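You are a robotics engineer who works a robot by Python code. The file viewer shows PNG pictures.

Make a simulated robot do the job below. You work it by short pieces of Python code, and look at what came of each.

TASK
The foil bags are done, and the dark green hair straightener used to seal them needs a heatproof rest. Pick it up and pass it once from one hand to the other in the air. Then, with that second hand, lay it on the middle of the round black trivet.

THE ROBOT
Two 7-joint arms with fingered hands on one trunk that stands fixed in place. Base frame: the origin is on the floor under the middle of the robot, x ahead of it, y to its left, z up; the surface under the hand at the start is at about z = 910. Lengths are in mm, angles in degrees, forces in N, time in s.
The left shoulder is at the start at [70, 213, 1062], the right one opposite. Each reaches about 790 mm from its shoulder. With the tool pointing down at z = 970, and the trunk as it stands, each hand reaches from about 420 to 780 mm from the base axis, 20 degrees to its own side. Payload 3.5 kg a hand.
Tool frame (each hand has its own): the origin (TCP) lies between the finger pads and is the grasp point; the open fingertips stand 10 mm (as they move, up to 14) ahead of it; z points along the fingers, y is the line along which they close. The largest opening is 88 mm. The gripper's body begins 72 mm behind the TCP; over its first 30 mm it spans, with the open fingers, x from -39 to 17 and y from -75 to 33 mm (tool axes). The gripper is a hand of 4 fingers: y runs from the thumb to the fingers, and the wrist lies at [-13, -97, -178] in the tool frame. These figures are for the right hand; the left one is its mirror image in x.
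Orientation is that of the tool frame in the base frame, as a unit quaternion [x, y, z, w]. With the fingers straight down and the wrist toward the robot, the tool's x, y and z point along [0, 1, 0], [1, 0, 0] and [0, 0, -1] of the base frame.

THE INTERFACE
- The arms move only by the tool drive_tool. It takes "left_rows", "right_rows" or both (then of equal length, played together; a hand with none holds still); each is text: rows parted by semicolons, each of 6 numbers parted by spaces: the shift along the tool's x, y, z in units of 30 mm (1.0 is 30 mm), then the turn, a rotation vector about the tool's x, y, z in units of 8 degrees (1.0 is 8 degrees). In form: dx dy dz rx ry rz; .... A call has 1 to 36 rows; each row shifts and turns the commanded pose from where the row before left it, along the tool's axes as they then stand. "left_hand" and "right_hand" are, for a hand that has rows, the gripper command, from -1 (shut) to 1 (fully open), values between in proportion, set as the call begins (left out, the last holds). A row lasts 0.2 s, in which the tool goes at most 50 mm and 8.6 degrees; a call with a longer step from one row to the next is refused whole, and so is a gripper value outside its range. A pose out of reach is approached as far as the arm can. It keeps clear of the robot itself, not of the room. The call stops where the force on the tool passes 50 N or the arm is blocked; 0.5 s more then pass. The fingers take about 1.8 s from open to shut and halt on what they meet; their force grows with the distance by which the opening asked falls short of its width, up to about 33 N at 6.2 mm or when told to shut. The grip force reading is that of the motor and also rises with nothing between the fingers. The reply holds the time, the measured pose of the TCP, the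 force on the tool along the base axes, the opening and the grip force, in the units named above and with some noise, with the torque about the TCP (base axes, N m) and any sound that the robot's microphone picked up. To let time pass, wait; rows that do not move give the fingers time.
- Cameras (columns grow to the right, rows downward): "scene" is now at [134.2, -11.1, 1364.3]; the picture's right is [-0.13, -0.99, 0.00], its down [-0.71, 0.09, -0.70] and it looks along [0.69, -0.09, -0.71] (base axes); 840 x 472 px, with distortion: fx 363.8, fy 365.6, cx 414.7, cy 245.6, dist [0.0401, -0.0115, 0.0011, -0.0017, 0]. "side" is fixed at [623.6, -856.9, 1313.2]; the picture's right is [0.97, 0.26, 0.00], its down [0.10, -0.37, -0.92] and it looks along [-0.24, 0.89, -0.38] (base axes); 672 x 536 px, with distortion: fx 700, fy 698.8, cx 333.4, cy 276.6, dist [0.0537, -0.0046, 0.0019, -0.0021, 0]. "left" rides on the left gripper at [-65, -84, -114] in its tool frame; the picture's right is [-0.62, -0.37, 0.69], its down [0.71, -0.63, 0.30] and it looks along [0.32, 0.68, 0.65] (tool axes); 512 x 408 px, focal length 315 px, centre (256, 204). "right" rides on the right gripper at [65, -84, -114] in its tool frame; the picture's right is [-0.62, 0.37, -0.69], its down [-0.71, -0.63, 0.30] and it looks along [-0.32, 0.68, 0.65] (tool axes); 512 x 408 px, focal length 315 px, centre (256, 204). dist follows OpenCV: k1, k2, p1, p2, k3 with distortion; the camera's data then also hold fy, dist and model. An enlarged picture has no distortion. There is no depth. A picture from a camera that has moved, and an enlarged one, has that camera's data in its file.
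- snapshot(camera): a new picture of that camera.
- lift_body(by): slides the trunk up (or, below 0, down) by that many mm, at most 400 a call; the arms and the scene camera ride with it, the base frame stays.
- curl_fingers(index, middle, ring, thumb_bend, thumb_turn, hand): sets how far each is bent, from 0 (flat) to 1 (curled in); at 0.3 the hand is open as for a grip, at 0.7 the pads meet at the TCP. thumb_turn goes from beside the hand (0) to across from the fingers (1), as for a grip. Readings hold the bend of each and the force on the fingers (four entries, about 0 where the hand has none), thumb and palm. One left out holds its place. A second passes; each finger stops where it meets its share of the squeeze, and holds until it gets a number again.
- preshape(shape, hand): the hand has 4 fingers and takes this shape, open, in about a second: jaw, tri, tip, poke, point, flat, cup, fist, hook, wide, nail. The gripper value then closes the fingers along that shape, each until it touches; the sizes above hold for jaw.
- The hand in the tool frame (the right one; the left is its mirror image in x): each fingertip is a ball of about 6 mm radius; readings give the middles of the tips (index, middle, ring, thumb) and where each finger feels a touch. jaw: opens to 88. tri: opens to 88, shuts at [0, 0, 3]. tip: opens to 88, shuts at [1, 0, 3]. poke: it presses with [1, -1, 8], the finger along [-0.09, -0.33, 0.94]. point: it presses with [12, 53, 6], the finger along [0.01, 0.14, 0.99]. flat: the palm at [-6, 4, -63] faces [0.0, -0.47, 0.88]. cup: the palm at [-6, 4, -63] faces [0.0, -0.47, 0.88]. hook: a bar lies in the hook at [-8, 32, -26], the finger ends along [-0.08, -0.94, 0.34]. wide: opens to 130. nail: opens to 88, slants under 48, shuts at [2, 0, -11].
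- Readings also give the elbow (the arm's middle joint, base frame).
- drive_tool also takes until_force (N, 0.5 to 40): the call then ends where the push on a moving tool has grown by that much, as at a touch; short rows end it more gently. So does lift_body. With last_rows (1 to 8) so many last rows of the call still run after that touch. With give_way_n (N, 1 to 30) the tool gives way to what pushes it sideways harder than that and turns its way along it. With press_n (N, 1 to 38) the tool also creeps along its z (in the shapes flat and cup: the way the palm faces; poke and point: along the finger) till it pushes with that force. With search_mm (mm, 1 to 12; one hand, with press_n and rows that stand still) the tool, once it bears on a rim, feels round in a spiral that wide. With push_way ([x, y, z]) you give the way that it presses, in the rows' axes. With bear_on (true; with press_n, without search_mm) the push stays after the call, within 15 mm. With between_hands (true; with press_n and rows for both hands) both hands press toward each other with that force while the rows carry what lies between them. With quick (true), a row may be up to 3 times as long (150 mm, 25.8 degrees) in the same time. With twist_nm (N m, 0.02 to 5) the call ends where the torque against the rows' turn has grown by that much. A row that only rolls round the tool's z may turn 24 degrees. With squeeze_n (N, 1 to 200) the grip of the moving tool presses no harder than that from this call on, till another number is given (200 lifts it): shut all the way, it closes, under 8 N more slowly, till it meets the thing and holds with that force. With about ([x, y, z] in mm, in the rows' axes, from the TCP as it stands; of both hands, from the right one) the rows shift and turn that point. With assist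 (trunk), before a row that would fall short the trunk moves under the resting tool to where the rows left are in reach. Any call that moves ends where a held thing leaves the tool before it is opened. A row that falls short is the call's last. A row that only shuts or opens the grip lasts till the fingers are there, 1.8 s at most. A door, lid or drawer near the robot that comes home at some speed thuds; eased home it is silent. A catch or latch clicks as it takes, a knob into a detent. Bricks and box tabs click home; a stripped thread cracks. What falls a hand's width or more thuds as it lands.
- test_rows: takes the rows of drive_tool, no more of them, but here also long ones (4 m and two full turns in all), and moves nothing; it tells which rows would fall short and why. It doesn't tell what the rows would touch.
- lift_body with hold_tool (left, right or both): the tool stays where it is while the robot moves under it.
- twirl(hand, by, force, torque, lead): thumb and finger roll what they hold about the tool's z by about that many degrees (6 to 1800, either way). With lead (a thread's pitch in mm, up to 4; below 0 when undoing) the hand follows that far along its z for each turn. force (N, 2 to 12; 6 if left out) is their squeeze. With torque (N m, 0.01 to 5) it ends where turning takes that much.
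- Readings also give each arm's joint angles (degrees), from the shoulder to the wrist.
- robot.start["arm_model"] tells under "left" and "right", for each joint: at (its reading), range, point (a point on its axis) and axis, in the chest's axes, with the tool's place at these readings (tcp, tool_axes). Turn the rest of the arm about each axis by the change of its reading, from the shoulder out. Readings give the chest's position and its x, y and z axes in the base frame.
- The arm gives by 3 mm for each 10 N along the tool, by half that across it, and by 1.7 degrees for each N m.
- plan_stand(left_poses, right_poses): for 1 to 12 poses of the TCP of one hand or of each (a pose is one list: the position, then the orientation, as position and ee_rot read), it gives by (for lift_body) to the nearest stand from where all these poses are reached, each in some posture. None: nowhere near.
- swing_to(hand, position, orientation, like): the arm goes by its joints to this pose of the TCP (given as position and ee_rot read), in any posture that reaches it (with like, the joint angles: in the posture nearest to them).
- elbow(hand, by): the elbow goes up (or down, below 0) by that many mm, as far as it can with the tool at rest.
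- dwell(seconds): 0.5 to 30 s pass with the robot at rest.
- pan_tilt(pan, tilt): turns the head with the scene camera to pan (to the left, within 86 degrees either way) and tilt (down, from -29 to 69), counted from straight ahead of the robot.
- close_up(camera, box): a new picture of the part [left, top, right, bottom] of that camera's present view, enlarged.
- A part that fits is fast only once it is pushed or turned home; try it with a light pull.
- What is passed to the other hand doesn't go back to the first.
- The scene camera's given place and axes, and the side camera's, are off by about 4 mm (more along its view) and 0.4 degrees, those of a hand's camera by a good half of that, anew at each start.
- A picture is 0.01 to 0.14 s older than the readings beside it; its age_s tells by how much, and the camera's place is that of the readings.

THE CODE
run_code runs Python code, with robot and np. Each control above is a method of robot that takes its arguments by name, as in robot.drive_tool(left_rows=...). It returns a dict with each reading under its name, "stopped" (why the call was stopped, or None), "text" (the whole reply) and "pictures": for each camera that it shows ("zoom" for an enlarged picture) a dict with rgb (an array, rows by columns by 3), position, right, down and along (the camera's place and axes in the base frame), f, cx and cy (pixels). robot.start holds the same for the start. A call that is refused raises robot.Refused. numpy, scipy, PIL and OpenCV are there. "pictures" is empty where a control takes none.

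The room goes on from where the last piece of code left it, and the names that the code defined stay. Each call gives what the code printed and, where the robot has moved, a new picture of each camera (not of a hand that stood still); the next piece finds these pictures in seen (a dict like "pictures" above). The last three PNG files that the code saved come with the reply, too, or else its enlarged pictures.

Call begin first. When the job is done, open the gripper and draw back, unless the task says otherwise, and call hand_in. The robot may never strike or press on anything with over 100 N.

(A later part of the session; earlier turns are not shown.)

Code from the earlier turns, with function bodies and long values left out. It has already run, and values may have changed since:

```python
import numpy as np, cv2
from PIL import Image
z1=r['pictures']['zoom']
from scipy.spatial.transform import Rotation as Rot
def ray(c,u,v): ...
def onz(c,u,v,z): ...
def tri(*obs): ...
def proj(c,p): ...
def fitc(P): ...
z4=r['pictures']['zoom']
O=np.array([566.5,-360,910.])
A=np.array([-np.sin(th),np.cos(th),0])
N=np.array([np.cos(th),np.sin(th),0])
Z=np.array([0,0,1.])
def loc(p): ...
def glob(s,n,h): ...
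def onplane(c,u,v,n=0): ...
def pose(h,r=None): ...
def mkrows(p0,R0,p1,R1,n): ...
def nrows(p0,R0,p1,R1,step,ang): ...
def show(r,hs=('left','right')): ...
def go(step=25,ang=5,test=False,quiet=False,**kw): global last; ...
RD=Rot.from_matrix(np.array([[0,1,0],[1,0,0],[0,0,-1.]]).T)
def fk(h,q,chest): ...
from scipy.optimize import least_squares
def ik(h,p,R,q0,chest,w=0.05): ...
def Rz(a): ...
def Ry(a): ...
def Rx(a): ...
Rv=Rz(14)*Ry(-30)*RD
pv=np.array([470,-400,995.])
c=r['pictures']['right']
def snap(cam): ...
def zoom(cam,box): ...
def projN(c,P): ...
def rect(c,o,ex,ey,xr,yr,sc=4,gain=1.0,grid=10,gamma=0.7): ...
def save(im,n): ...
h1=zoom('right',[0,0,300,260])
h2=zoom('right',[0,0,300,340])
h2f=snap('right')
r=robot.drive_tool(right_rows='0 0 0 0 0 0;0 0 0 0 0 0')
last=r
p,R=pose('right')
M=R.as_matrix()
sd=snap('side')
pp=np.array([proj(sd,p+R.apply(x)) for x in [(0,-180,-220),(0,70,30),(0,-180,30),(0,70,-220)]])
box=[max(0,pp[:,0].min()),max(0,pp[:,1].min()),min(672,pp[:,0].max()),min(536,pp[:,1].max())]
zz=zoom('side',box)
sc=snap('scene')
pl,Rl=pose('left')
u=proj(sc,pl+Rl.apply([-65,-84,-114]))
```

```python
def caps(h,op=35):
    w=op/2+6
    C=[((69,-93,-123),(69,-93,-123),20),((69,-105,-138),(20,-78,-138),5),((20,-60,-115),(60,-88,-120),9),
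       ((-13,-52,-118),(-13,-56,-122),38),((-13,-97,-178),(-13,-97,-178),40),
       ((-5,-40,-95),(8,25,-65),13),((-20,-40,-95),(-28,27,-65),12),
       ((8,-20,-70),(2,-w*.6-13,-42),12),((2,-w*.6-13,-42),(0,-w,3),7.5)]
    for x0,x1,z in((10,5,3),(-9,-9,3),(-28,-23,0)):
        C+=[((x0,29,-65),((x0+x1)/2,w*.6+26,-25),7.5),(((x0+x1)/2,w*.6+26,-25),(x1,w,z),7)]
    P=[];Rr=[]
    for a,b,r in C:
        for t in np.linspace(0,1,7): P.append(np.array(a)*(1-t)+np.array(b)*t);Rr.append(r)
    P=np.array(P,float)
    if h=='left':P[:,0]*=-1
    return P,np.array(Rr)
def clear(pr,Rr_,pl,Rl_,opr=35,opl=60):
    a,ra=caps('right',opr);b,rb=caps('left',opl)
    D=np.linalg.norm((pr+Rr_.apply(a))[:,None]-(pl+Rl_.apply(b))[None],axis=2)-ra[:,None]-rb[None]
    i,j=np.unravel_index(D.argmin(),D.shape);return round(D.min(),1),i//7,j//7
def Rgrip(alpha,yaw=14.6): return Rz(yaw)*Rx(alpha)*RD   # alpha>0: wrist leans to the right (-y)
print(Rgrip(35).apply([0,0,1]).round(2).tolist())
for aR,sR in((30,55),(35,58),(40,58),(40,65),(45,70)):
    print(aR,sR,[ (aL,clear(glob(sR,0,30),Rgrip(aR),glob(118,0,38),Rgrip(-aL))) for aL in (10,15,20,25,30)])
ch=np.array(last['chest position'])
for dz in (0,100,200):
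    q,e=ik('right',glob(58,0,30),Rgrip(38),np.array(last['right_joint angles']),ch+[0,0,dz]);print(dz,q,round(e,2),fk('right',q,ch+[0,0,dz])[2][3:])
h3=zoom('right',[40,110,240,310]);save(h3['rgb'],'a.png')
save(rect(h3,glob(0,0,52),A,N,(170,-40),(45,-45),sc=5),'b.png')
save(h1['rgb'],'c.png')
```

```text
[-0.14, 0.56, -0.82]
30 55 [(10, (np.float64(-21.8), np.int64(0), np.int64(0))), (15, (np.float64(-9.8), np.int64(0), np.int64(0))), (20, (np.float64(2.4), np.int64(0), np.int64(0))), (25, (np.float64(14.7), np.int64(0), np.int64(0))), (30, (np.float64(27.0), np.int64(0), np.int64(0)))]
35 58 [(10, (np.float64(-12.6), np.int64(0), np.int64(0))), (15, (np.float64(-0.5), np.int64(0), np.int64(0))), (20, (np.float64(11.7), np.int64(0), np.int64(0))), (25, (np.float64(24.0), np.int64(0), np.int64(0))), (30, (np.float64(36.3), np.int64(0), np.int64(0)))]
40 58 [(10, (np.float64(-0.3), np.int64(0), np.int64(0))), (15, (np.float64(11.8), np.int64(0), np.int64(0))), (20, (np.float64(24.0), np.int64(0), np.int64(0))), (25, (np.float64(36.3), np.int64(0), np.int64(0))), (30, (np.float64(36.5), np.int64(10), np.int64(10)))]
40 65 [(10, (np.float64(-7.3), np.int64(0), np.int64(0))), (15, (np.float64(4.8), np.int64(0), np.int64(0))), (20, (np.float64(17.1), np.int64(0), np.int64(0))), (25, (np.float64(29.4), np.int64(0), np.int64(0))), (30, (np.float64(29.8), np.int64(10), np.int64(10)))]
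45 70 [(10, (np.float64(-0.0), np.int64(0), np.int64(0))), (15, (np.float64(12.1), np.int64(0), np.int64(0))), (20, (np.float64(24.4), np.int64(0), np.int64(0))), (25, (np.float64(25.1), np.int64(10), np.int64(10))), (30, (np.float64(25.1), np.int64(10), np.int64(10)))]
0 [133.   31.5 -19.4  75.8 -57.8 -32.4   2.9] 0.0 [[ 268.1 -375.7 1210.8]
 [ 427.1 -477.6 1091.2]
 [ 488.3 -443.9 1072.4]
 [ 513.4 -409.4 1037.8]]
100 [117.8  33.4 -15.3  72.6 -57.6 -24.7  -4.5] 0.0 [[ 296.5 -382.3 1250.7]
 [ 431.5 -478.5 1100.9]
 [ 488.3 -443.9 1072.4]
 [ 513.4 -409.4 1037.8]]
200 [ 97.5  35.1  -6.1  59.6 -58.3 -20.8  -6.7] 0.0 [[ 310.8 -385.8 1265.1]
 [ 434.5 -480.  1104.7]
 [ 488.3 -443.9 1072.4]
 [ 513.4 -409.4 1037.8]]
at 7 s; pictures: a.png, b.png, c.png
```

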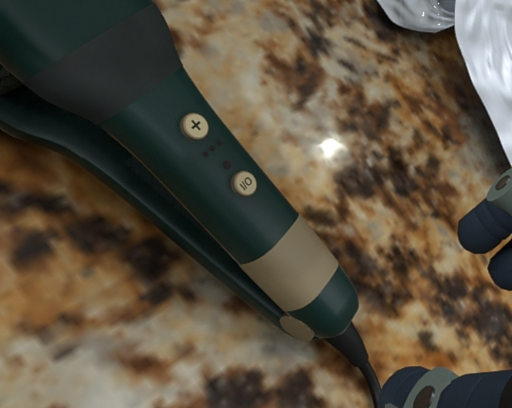

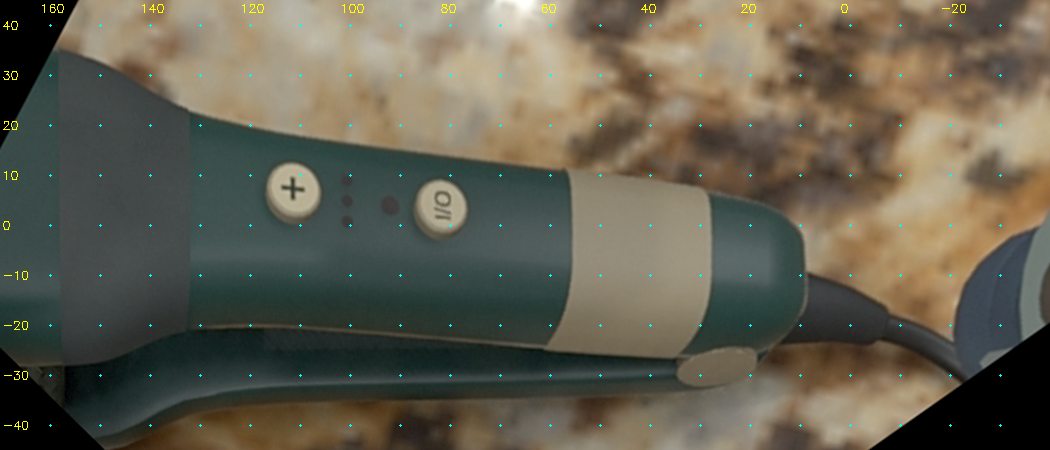

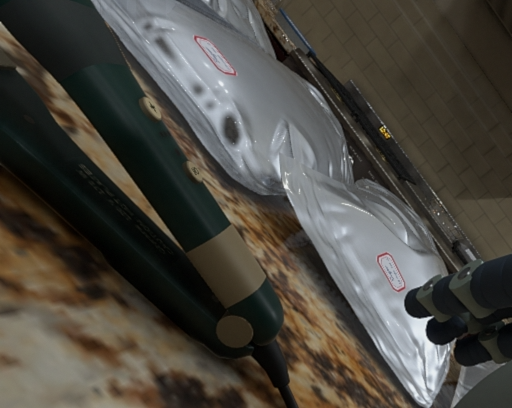

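```python
for nm,o in [('+',[(h3,196,124),(h1,153,107),(z4,175,200)]),('io',[(h3,245,182),(h1,198,172),(z4,222,232)]),('cap',[(h3,296,327),(h1,234,331),(z4,285,322)])]:
    p_,e=tri(*o);print(nm,loc(p_),e)
r=robot.dwell(seconds=2);last=r;show(r);print(r['text'])
RG=Rgrip(39)
pg=glob(58,0,30)
pre=pg+np.array([0,0,70.])+RG.apply([0,0,-15])
print(go(right=(pre,RG),test=True))
r=go(right=(pre,RG),right_hand=0.6)
r=robot.dwell(seconds=2);last=r;show(r,('right',));tare=r
```

```text
+ [110.8   0.8  62.7] [0.4, 0.3, 0.5]
io [81.6  0.8 57.2] [0.8, 0.8, 0.3]
cap [ 17.4 -13.5  20.7] [0.3, 0.1, 0.4]
t 9.0 stopped None
left [ 494.9  145.3 1105.3] [0.707, 0.707, -0.001, -0.001] F [-0.1, -0.1, 0.2] M [0.0, 0.01, 0.01] open 87.4 grip 0.0 ff [0.0, 0.0, 0.0, 0.0, 0.0, 0.1] q [164.7, 21.4, 43.0, 103.8, 51.9, -26.8, -13.1]
right [ 499.5 -340.5 1091.1] [0.612, 0.791, 0.003, -0.004] F [0.2, -0.1, -0.5] M [0.01, -0.02, -0.02] open 33.6 grip 0.1 ff [0.0, 0.0, 0.0, 0.0, 0.0, 0.0] q [154.5, -4.8, -55.3, 91.4, -67.3, -26.4, -2.7]
time: 9.0
left_position: [494.9, 145.3, 1105.3]
left_ee_rot: [0.707, 0.707, -0.001, -0.001]
left_wrist_force: [-0.1, -0.1, 0.2]
left_mean force: [-0.08, 0.04, 0.07]
left_moment: [0.0, 0.01, 0.01]
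left_opening: 87.4
left_grip_force: 0.0
left_shape: jaw
left_bend: [0.3, 0.3, 0.3, 0.3, 0.97]
left_finger forces: [0.0, 0.0, 0.0, 0.0, 0.0, 0.1]
left_fingertips: [[-4.8, 48.1, 2.2], [9.2, 49.6, 2.9], [23.1, 49.5, -0.2], [-0.3, -50.3, 0.2]]
left_joint angles: [164.7, 21.4, 43.0, 103.8, 51.9, -26.8, -13.1]
left_elbow: [165.0, 303.4, 1327.0]
right_position: [499.5, -340.5, 1091.1]
right_ee_rot: [0.612, 0.791, 0.003, -0.004]
right_wrist_force: [0.2, -0.1, -0.5]
right_mean force: [-0.05, 0.22, 0.18]
right_moment: [0.01, -0.02, -0.02]
right_opening: 33.6
right_grip_force: 0.1
right_shape: jaw
right_bend: [0.55, 0.54, 0.54, 0.56, 1.0]
right_finger forces: [0.0, 0.0, 0.0, 0.0, 0.0, 0.0]
right_fingertips: [[5.0, 22.9, 2.6], [-9.1, 22.7, 3.8], [-23.4, 23.7, -1.0], [-0.3, -23.2, 3.5]]
right_joint angles: [154.5, -4.8, -55.3, 91.4, -67.3, -26.4, -2.7]
right_elbow: [212.1, -212.3, 1322.2]
trunk travel left (down, up): [-625.0, 215.0]
chest position: [2.2, -0.6, 1061.7]
chest axes: [[1.0, 0.0, -0.0026], [0.0, 1.0, 0.0003], [0.0026, -0.0003, 1.0]]
head pan, tilt: [-7.6, 45.4]
every row is in reach
right fingertips at the last pose, as now bent (base frame): [[575.0, -301.0, 1022.0], [578.0, -311.0, 1013.0], [582.0, -324.0, 1007.0], [531.0, -317.0, 1019.0]]
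t 11.2 stopped None
right [ 555.3 -312.7 1021. ] [0.575, 0.748, 0.203, -0.26] F [0.0, -0.1, 0.5] M [0.0, -0.02, 0.02] open 72.9 grip 0.1 ff [0.1, 0.1, 0.0, 0.0, 0.2, 0.0] q [138.3, 30.1, -23.0, 66.5, -68.5, -38.5, 18.6]
t 13.2 stopped None
right [ 555.7 -312.8 1019.8] [0.575, 0.748, 0.203, -0.26] F [0.5, -0.8, 1.1] M [-0.01, -0.03, 0.03] open 72.9 grip 0.1 ff [0.1, 0.1, 0.0, 0.0, 0.0, 0.0] q [138.3, 30.2, -23.1, 66.5, -68.5, -38.5, 18.5]
at 13 s; pictures: scene, right, side
```

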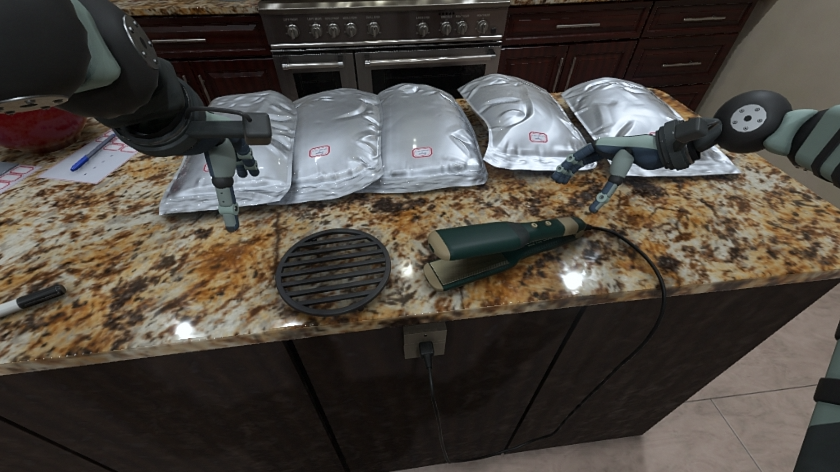

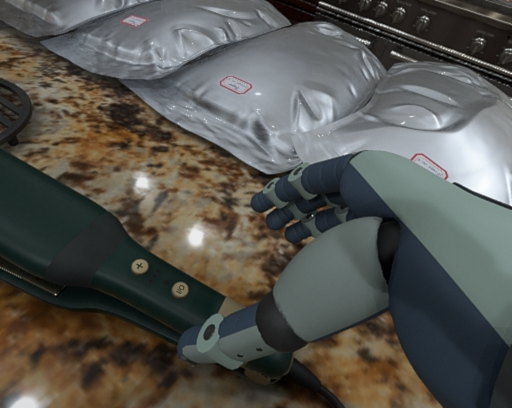

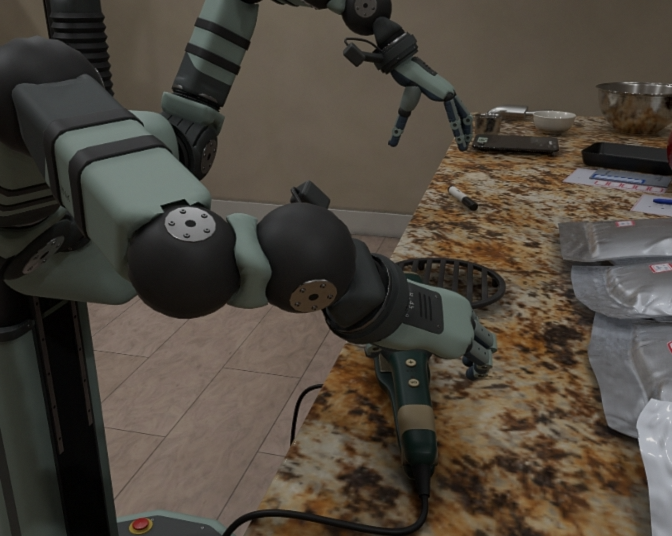

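```python
pg=glob(58,1,29)
r=go(right=(pg+[0,0,45],RG),step=12)
r=go(right=(pg,RG),step=6,until_force=4)
p,R=pose('right');print(loc(p),[loc(p+R.apply(t)) for t in r['right_fingertips']])
save(zoom('right',[100,130,380,400])['rgb'],'a.png')
save(zoom('scene',[490,160,670,280])['rgb'],'b.png')
```

```text
t 15.0 stopped None
right [ 552.8 -303.   984.7] [0.579, 0.744, 0.202, -0.264] F [0.0, -0.8, 0.2] M [0.02, -0.02, 0.02] open 72.9 grip 0.0 ff [0.0, 0.0, 0.1, 0.0, 0.0, 0.0] q [136.2, 27.8, -25.4, 72.4, -67.0, -32.6, 13.4]
t 17.4 stopped None
right [ 552.9 -304.1  940.6] [0.577, 0.745, 0.206, -0.264] F [-0.2, -0.6, -0.1] M [-0.01, 0.0, -0.02] open 72.9 grip 0.1 ff [0.1, 0.1, 0.0, 0.0, 0.1, 0.0] q [130.9, 28.5, -25.1, 74.2, -66.3, -27.9, 7.8]
[57.5  0.9 30.6] [array([63.9, 41.9, 30.3]), array([53.1, 42.3, 21.1]), array([40.3, 43.2, 15.3]), array([ 59.4, -41.3,  29. ])]
at 17 s; pictures: scene, right, side, a.png, b.png
```

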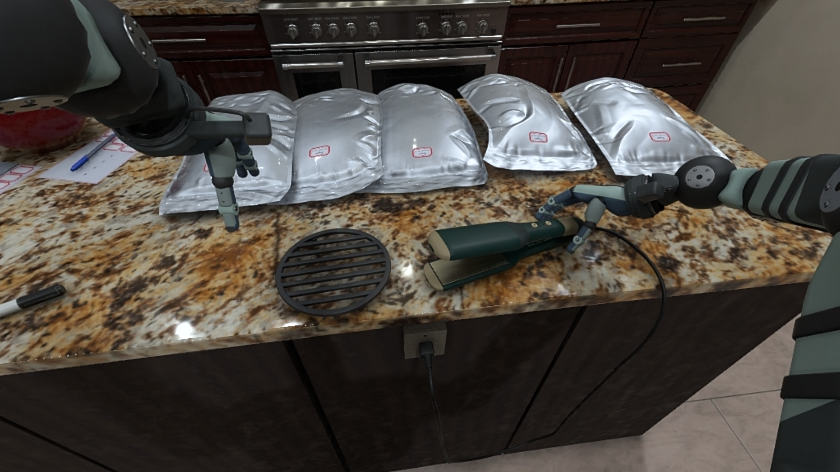

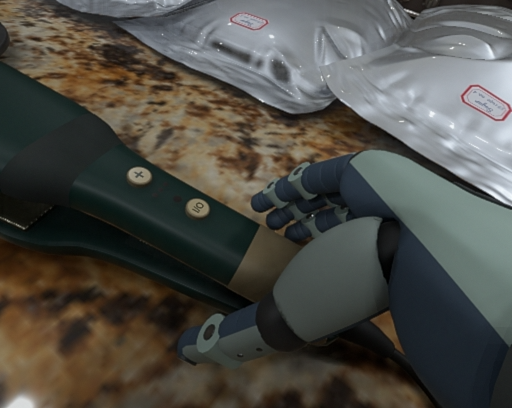

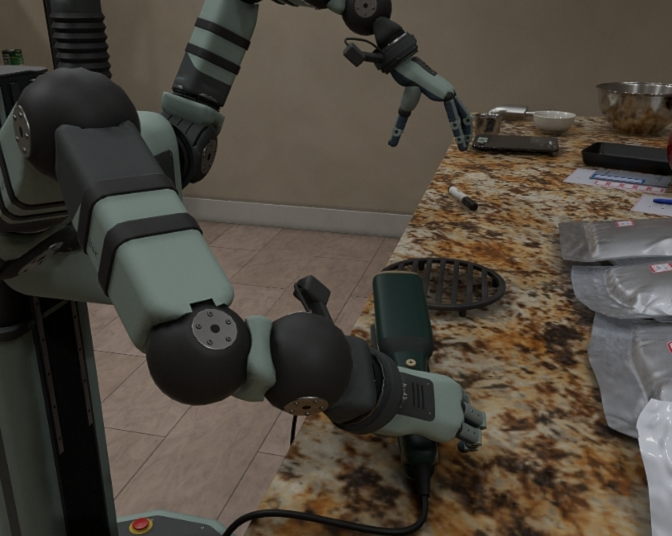

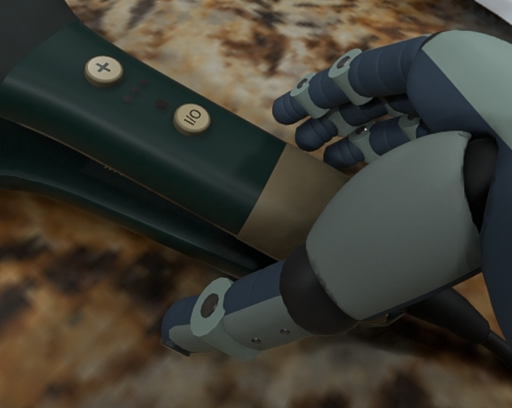

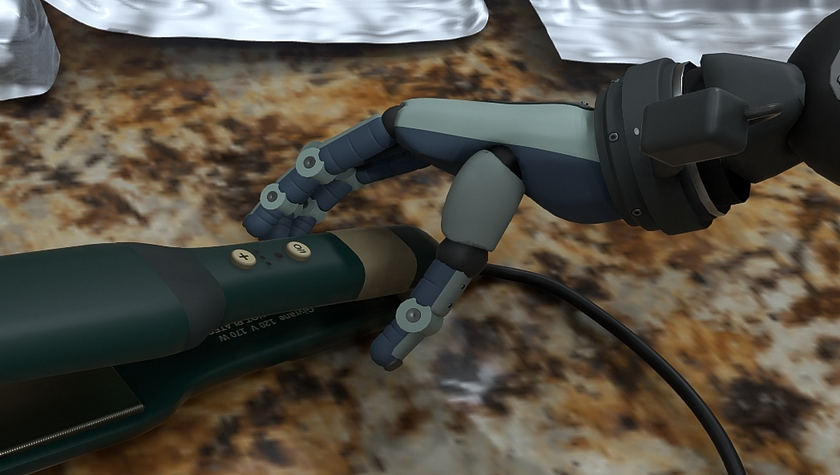

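```python
ZR='0 0 0 0 0 0'
def info(h,r=None):
    r=r or last
    for k in r:
        if k.startswith(h) and k not in (h+'_elbow',h+'_shape'): print(k,r[k])
    print('stopped',r['stopped'],[l for l in r['text'].split('\n') if not l.startswith(('left','right','chest','trunk','head','time'))])
r=go(right=(pg,RG),quiet=True)
ref=zoom('scene',[400,180,640,315])
last=robot.drive_tool(right_rows=';'.join([ZR]*3),right_hand=-1,squeeze_n=10)
last=robot.dwell(seconds=1.5)
info('right')
p,R=pose('right');print(loc(p),[loc(p+R.apply(t)) for t in last['right_fingertips']])
save(zoom('right',[100,130,380,400])['rgb'],'a.png')
save(zoom('scene',[400,180,640,315])['rgb'],'b.png')
```

```text
right_position [552.4, -303.5, 938.6]
right_ee_rot [0.575, 0.746, 0.206, -0.265]
right_wrist_force [-0.3, 0.4, -0.1]
right_mean force [-0.09, 1.19, -0.02]
right_moment [-0.01, -0.05, -0.02]
right_opening 20.4
right_grip_force 9.9
right_bend [0.63, 0.63, 0.63, 0.57, 1.0]
right_finger forces [6.2, 2.8, 2.4, 0.0, 9.9, 0.0]
right_fingertips [[4.0, 13.2, 2.8], [-9.1, 14.4, 3.2], [-22.8, 14.1, -0.2], [-0.2, -21.0, 2.3]]
right_touch [[5.6, 12.1, -1.9], [-11.5, 10.0, 5.3], [-23.2, 10.3, 0.0], [0.5, -19.9, -5.8]]
right_joint angles [130.6, 28.7, -24.9, 73.8, -66.5, -28.2, 7.7]
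stopped None []
[58.2  0.6 28.6] [array([63.1, 13.8, 29. ]), array([53.2, 15. , 20.4]), array([40.5, 14.8, 14.4]), array([ 59.5, -20.4,  26.6])]
at 23 s; pictures: scene, right, side, a.png, b.png
```

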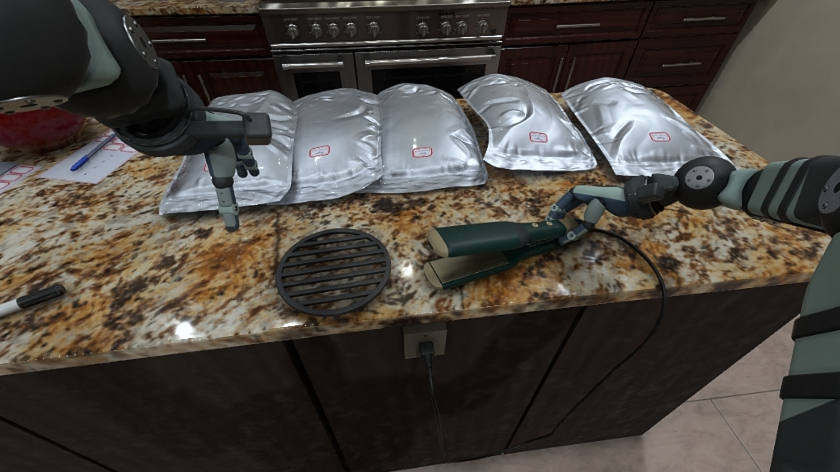

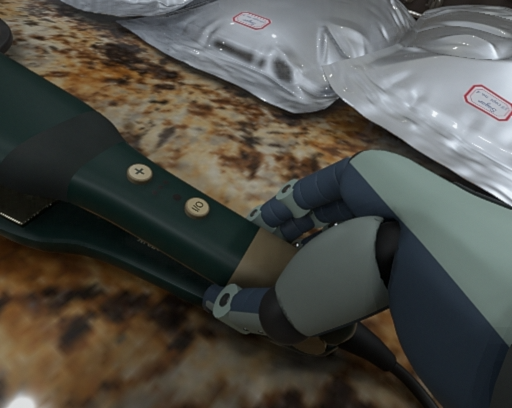

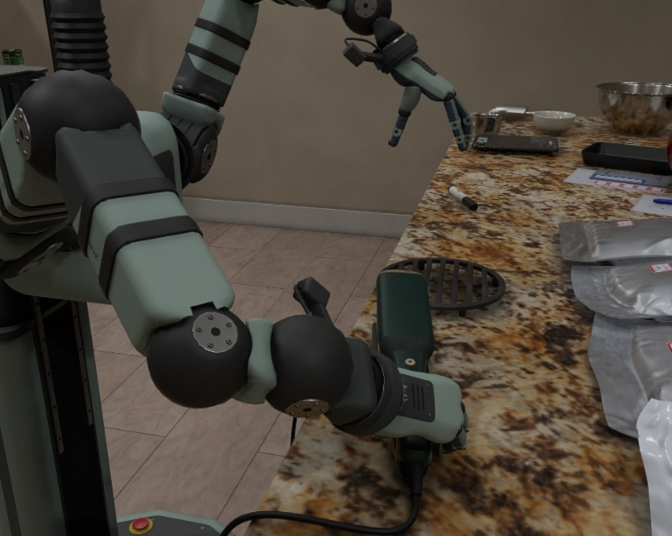

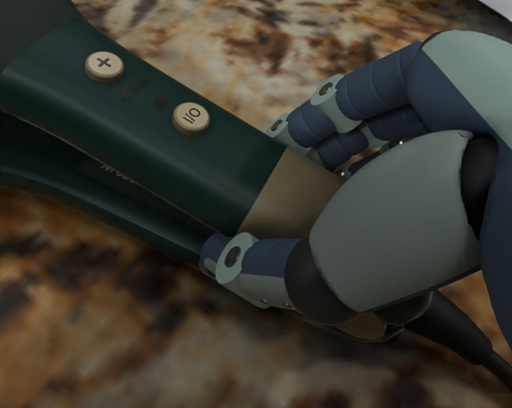

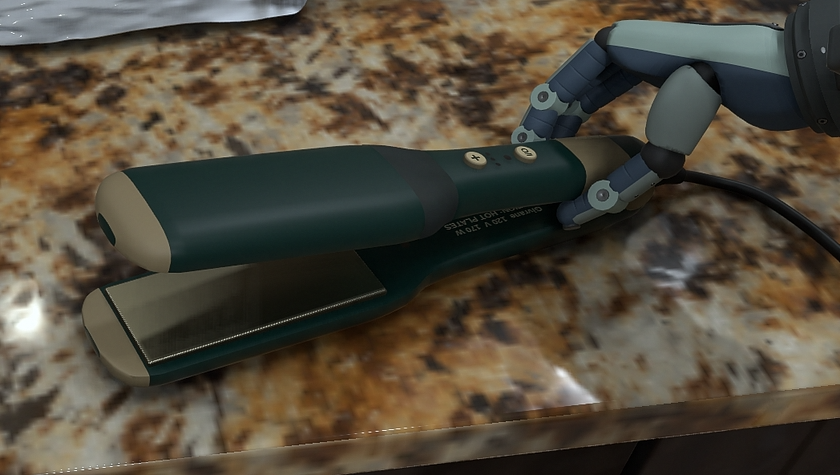

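```python
last=robot.drive_tool(right_rows=';'.join([ZR]*4),right_hand=-1,squeeze_n=200)
last=robot.dwell(seconds=1)
info('right')
c0=snap('right'); save(zoom('scene',[400,170,640,305])['rgb'],'a.png')
p,R=pose('right'); p_grip,R_grip=p,R
r=go(right=(p+[0,0,15],R),step=3,quiet=True)
last=robot.dwell(seconds=1.5)
info('right')
c1=snap('right'); save(zoom('scene',[400,170,640,305])['rgb'],'b.png')
save(np.hstack([c0['rgb'],c1['rgb']]),'c.png')
```

```text
right_position [551.9, -304.4, 937.7]
right_ee_rot [0.576, 0.746, 0.205, -0.264]
right_wrist_force [0.4, -0.3, -0.1]
right_mean force [0.3, -0.07, 0.09]
right_moment [-0.08, -0.1, -0.08]
right_opening 16.3
right_grip_force 33.4
right_bend [0.64, 0.63, 0.63, 0.57, 1.0]
right_finger forces [20.7, 12.0, 6.2, 0.0, 37.1, 0.1]
right_fingertips [[5.1, 11.9, 3.4], [-7.9, 14.4, 3.2], [-22.8, 14.1, -0.2], [1.5, -19.0, 2.4]]
right_touch [[6.4, 12.7, -1.8], [-8.4, 11.4, 6.6], [-21.8, 11.2, -0.8], [0.6, -19.2, -2.9]]
right_joint angles [130.7, 28.6, -25.0, 73.9, -66.4, -28.1, 7.6]
stopped None []
right_position [551.4, -303.1, 951.9]
right_ee_rot [0.576, 0.747, 0.203, -0.263]
right_wrist_force [0.1, 0.0, -3.5]
right_mean force [-0.49, 0.21, -3.37]
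right_moment [-0.25, -0.07, -0.02]
right_opening 16.2
right_grip_force 33.3
right_bend [0.64, 0.64, 0.64, 0.6, 1.0]
right_finger forces [22.2, 11.6, 6.5, 0.0, 35.8, 0.0]
right_fingertips [[5.1, 11.9, 3.4], [-8.2, 12.6, 3.8], [-22.8, 14.1, -0.2], [-0.7, -17.4, 1.9]]
right_touch [[5.7, 13.1, -1.0], [-9.9, 10.8, 7.4], [-22.2, 9.6, -0.1], [0.4, -19.4, -1.9]]
right_joint angles [132.8, 28.1, -25.5, 74.1, -66.5, -29.3, 8.9]
stopped None []
at 28 s; pictures: scene, right, side, a.png, b.png, c.png
```

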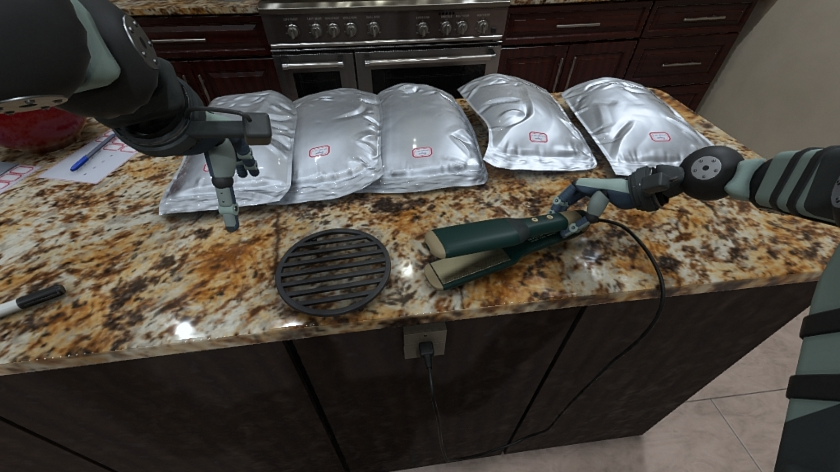

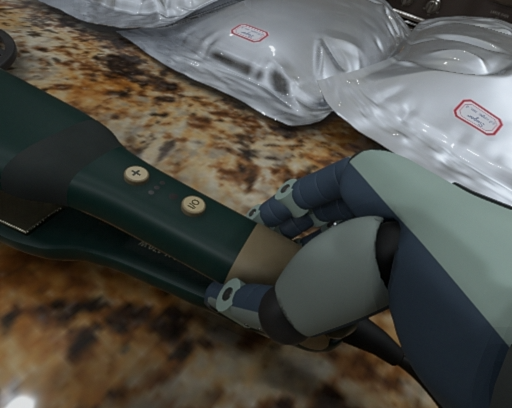

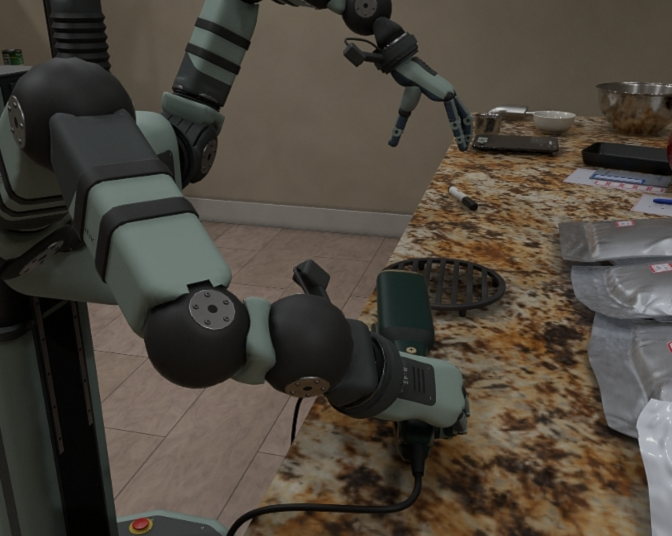

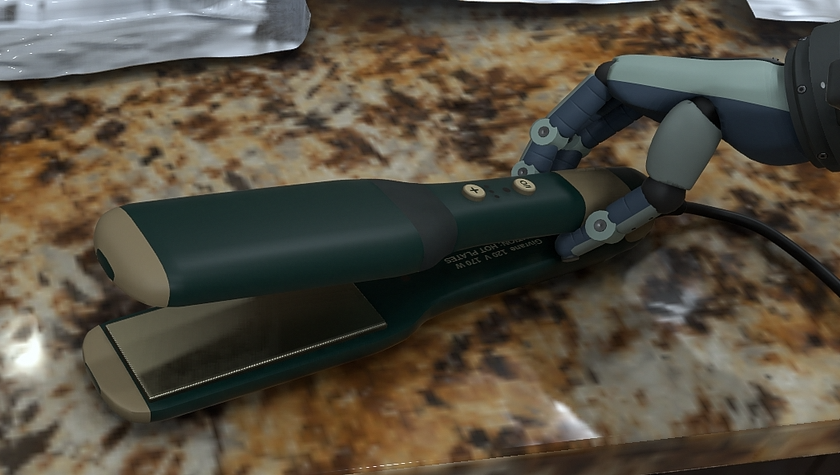

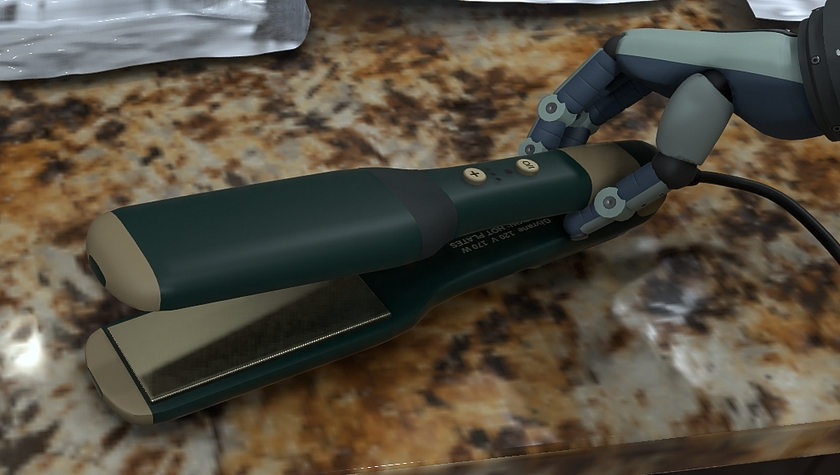

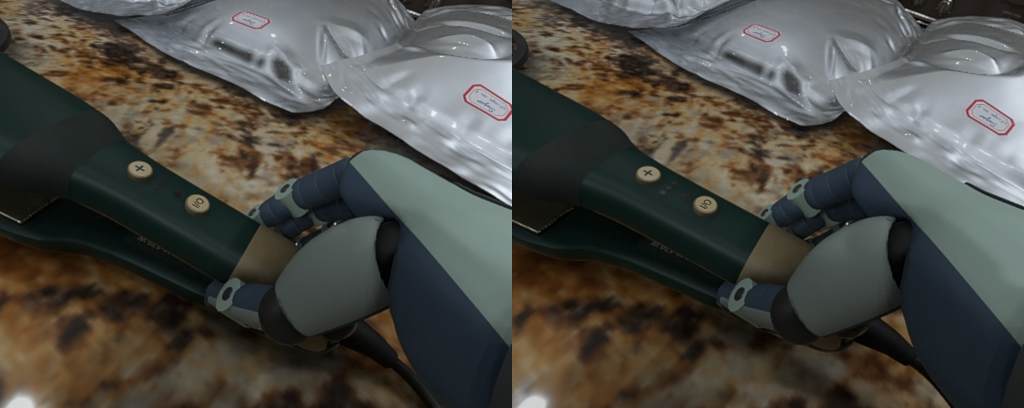

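```python
def meanFT(h,n=4):
    global last
    F=[];M=[]
    for i in range(n):
        last=robot.dwell(seconds=0.5);F.append(last[h+'_mean force']);M.append(last[h+'_moment'])
    return np.mean(F,0).round(2).tolist(),np.mean(M,0).round(3).tolist()
r=go(right=(p_grip+[0,0,32],R_grip),step=3,quiet=True)
print(meanFT('right'))
info('right')
c2=snap('right'); save(zoom('scene',[400,170,640,305])['rgb'],'b.png')
save(np.hstack([c1['rgb'],c2['rgb']]),'c.png')
```

```text
([-0.12, 0.09, -3.65], [-0.312, -0.128, -0.045])
right_position [552.5, -305.4, 970.9]
right_ee_rot [0.575, 0.745, 0.207, -0.267]
right_wrist_force [-0.4, -0.2, -3.8]
right_mean force [-0.42, 0.17, -3.56]
right_moment [-0.31, -0.14, -0.06]
right_opening 15.6
right_grip_force 32.8
right_bend [0.64, 0.64, 0.64, 0.6, 1.0]
right_finger forces [22.5, 12.9, 6.8, 0.0, 34.7, 0.0]
right_fingertips [[5.1, 11.9, 3.4], [-8.1, 13.2, 2.0], [-23.3, 13.0, 0.5], [-0.7, -17.4, 1.9]]
right_touch [[7.2, 12.3, -0.2], [-10.1, 11.5, 6.2], [-21.9, 10.8, -0.2], [-0.9, -19.9, -3.1]]
right_joint angles [134.5, 28.8, -24.8, 72.6, -66.9, -31.7, 11.5]
stopped None []
at 31 s; pictures: scene, right, side, b.png, c.png
```

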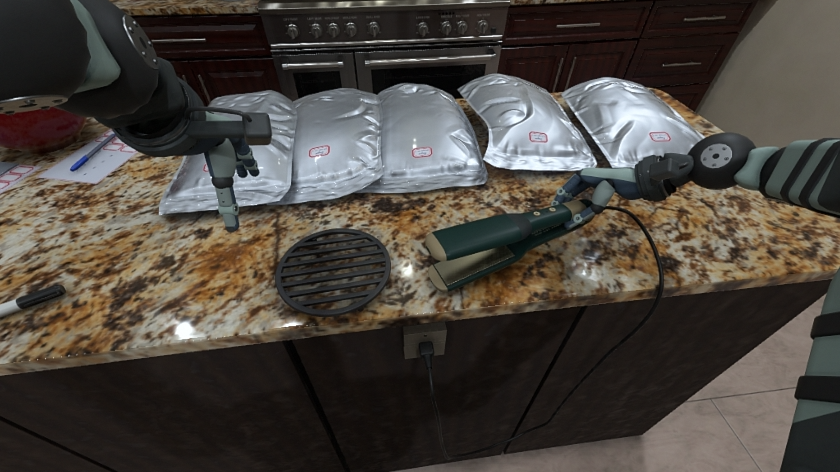

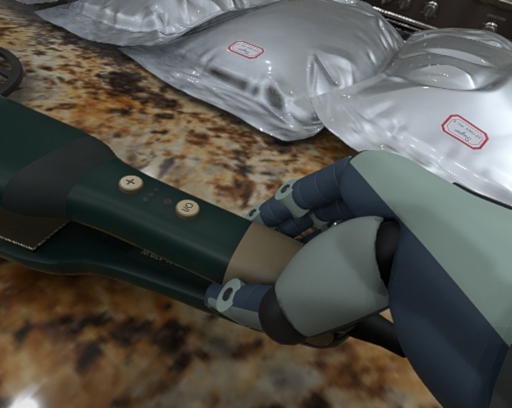

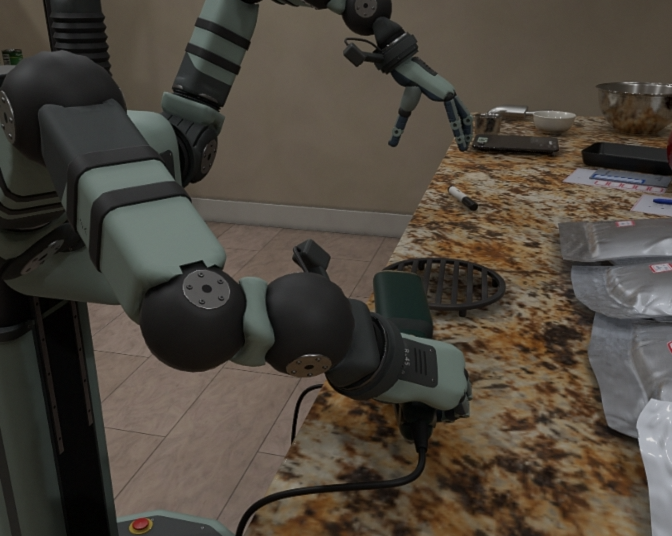

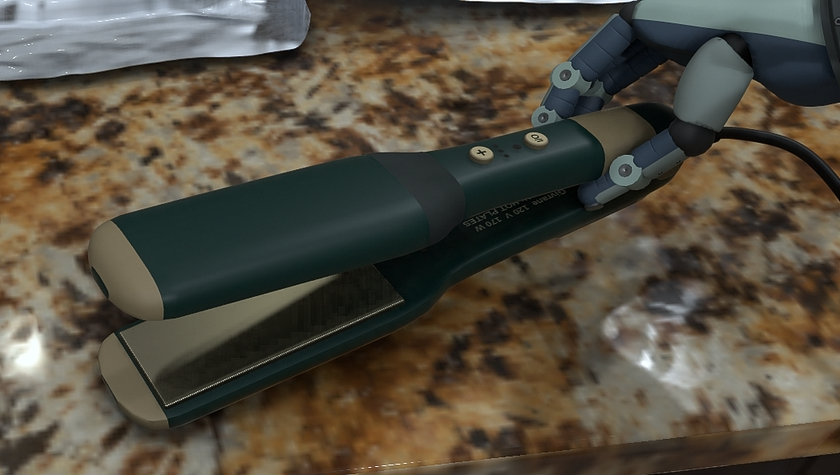

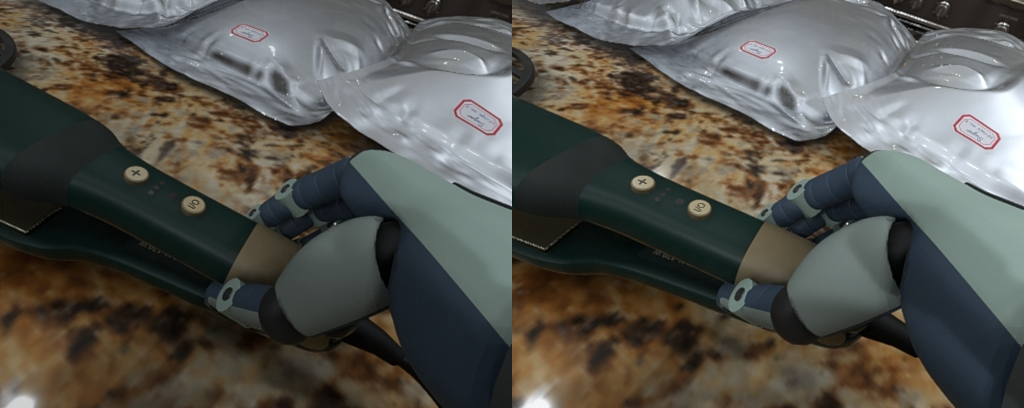

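```python
r=go(right=(p_grip+[0,0,48],R_grip),step=3,quiet=True)
print(meanFT('right'))
info('right')
c3=snap('right'); save(zoom('scene',[400,170,640,305])['rgb'],'b.png')
save(np.hstack([c2['rgb'],c3['rgb']]),'c.png')
```

```text
([-0.13, 0.02, -4.1], [-0.308, -0.14, -0.053])
right_position [550.7, -303.7, 986.2]
right_ee_rot [0.578, 0.746, 0.203, -0.262]
right_wrist_force [-0.4, -0.4, -3.3]
right_mean force [0.15, -0.08, -3.93]
right_moment [-0.31, -0.12, -0.07]
right_opening 15.6
right_grip_force 33.1
right_bend [0.64, 0.64, 0.63, 0.6, 1.0]
right_finger forces [24.2, 14.7, 5.3, 0.0, 34.0, 0.0]
right_fingertips [[5.5, 12.2, 2.9], [-8.8, 14.3, 2.6], [-22.9, 14.0, 0.1], [-0.4, -19.4, 2.3]]
right_touch [[6.6, 12.1, 0.6], [-10.5, 11.1, 6.0], [-22.4, 11.6, -0.5], [-0.9, -19.5, -3.1]]
right_joint angles [136.8, 28.1, -25.4, 73.1, -66.9, -32.7, 12.6]
stopped None []
at 35 s; pictures: scene, right, side, b.png, c.png
```

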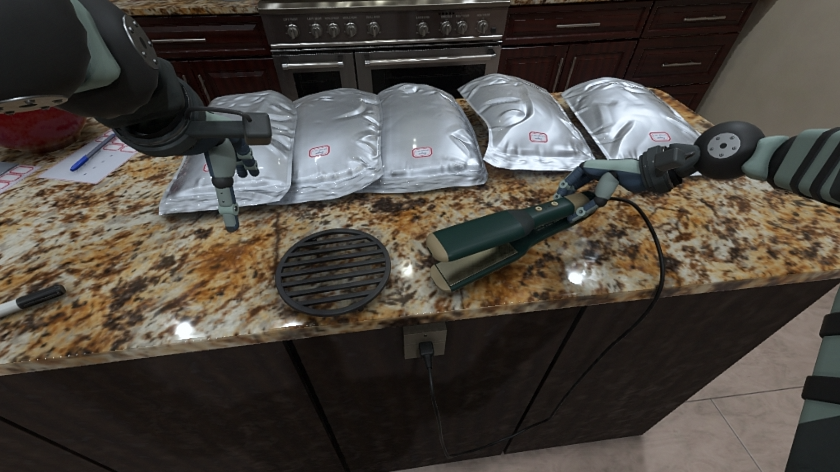

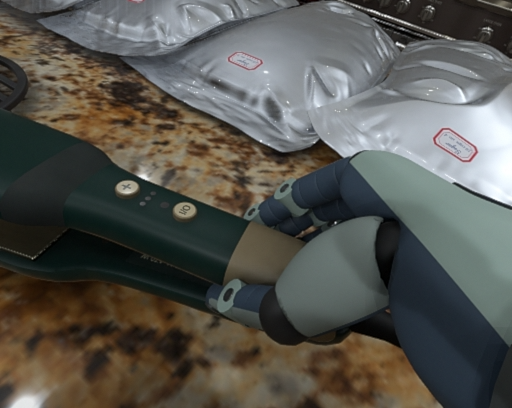

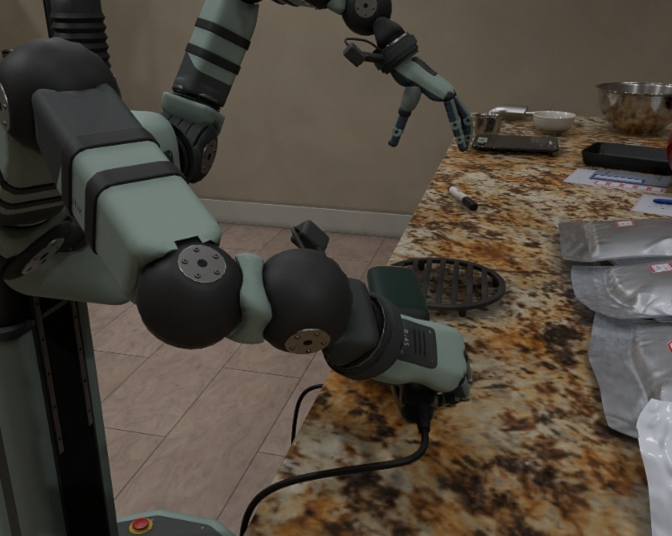

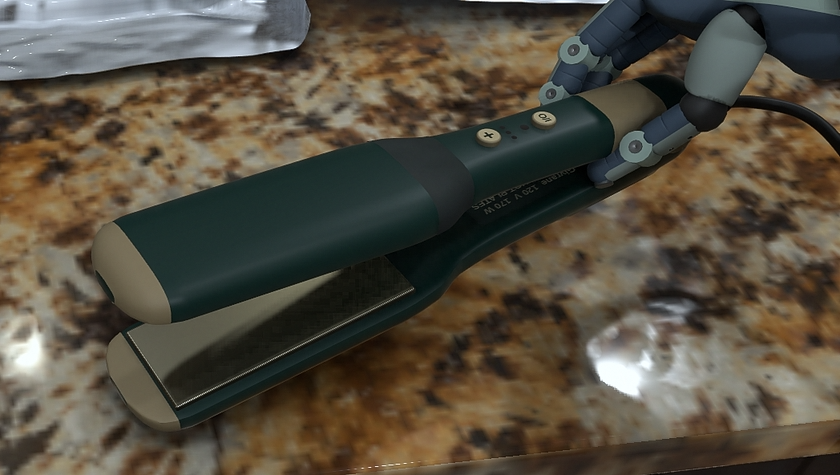

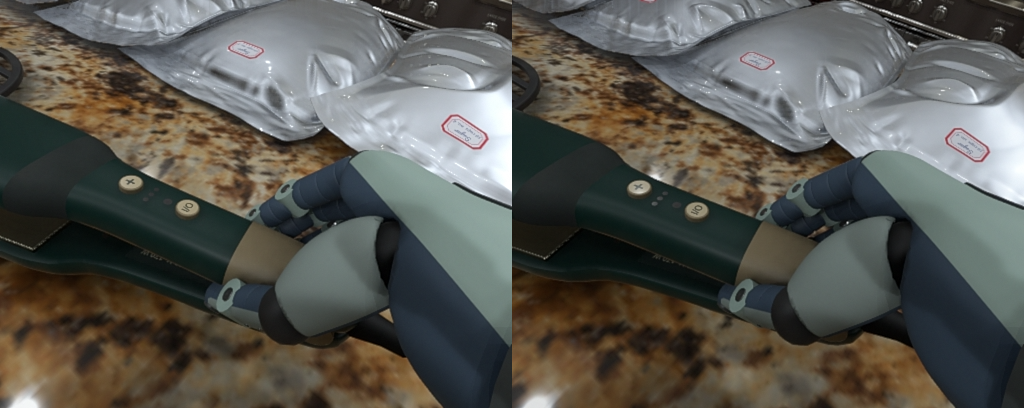

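```python
hz=zoom('right',[0,120,300,360]); save(hz['rgb'],'a.png')
sz=zoom('scene',[410,170,650,305]); save(sz['rgb'],'b.png')
# scene camera correction from features measured by the hand camera
FE={'+':(110.8,.8,62.7),'io':(81.6,.8,57.2),'cap':(17.4,-13.5,20.7)}
obs=[((474,157),'+'),((523,151),'io'),((631,190),'cap')]
for uv,k in obs: print(k,proj(z1,glob(*FE[k]))-uv)
print('c2',[ (loc(tri(*o)[0]),tri(*o)[1]) for o in ([(z4,23,200),(h2,109,206)],)])
save(rect(h2,glob(0,-24,0),A,Z,(290,100),(100,-10),sc=5),'c.png')
```

```text
+ [-13.8  -4.2]
io [-12.4  -5.4]
cap [-12.5  -3.7]
c2 [(array([171.9, -13.2,   2.7]), [7.1, 7.1])]
at 35 s; pictures: a.png, b.png, c.png
```

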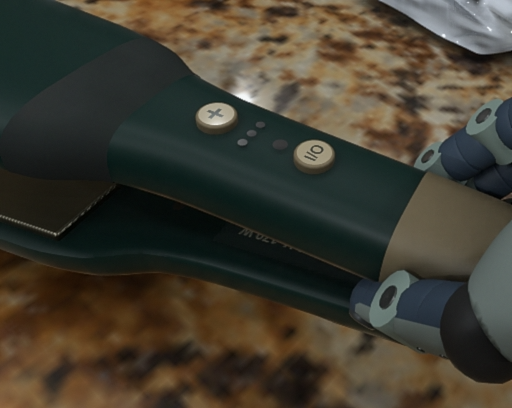

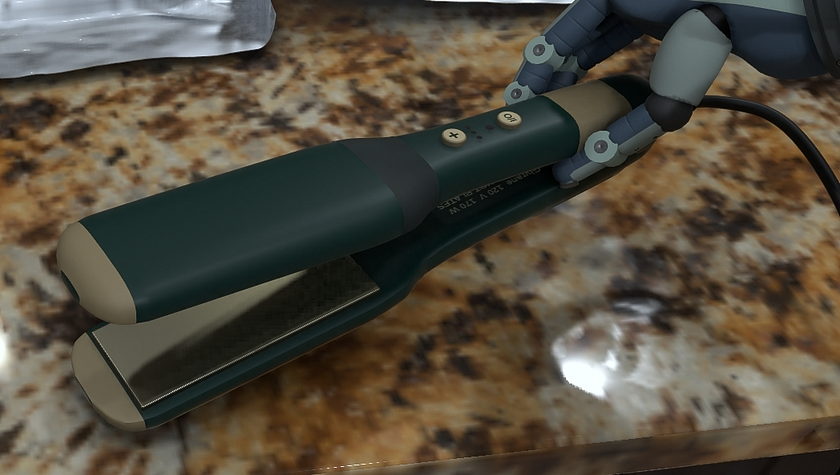

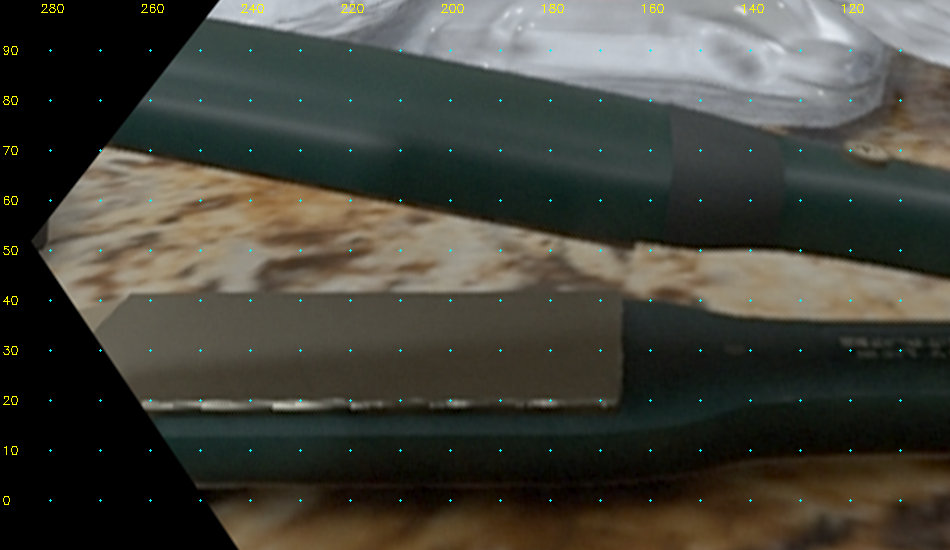

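```python
def cs(c):
    c=dict(c);k=c['f']/1285.8;c['cx']=c['cx']+13*k;c['cy']=c['cy']+4.5*k;return c
z1c=cs(z1)
for nm,u,v in [('c1',152,366),('c2',385,290),('c3',105,291)]:
    FE[nm]=tuple(loc(onz(z1c,u,v,929.5)));print(nm,FE[nm])
print('uptip',loc(onplane(z1c,112,238,0.8)),'lowtip',loc(onplane(z1c,95,347,.8)))
FE['uptip']=tuple(loc(onplane(z1c,112,238,0.8)))
# object frame: x=s (to the head), y=-n ... use right-handed columns (N,A,Z)
def objP(f): s,n,h=f; return np.array([n,s,h])
def fitpose(obs,p0,R0):
    def f(x):
        R=Rot.from_rotvec(x[3:])*R0;res=[]
        for c,k,u,v,w in obs:
            P=p0+x[:3]+R.apply(objP(FE[k]));o,d=ray(c,u,v);e=(P-o)-d*((P-o)@d);res+=list(e*w)
        return res
    s=least_squares(f,np.zeros(6));R=Rot.from_rotvec(s.x[3:])*R0
    print('res',np.linalg.norm(s.fun.reshape(-1,3),axis=1))
    return p0+s.x[:3],R
po,Ro=fitpose([(hz,'+',216,114,2),(hz,'io',314,153,2),(hz,'c2',57,235,2),(cs(sz),'+',454,135,1),(cs(sz),'io',509,118,1),(cs(sz),'c2',379,290,1),(cs(sz),'c1',141,406,1),(cs(sz),'c3',92,334,1)],O,Rz(14.6))
print(po,Ro.as_euler('ZXY',degrees=True))
p,R=pose('right')
print('tcp in obj (n,s,h)',Ro.inv().apply(p-po),[Ro.inv().apply(p+R.apply(t)-po) for t in last['right_fingertips']])
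print('hand rel',(Ro.inv()*R*RD.inv()).as_euler('ZXY',degrees=True))
print('tip',po+Ro.apply([0,280,0]))
```

```text
c1 (np.float64(280.1079866957913), np.float64(-22.86013056594878), np.float64(19.5))
c2 (np.float64(163.4249457328077), np.float64(-23.008948826174), np.float64(19.5))
c3 (np.float64(281.5298149637062), np.float64(24.621136560823672), np.float64(19.5))
uptip [290.3   0.8  79.9] lowtip [296.6   0.8  13.3]
res [0.5 0.1 0.6 1.  0.9 0.9 1.  0.4]
[ 562.9 -366.2  967.9] [ 16.3 -10.3   5.1]
tcp in obj (n,s,h) [ 3.2 59.1 29.8] [array([15.4, 64.5, 33.1]), array([18. , 54.8, 22.7]), array([18.1, 43.7, 13.7]), array([-15.9,  61.2,  26.4])]
hand rel [ 3.7 49.  -7.3]
tip [ 485.4 -101.9  917.7]
at 35 s; pictures: none, as the robot has not moved
```

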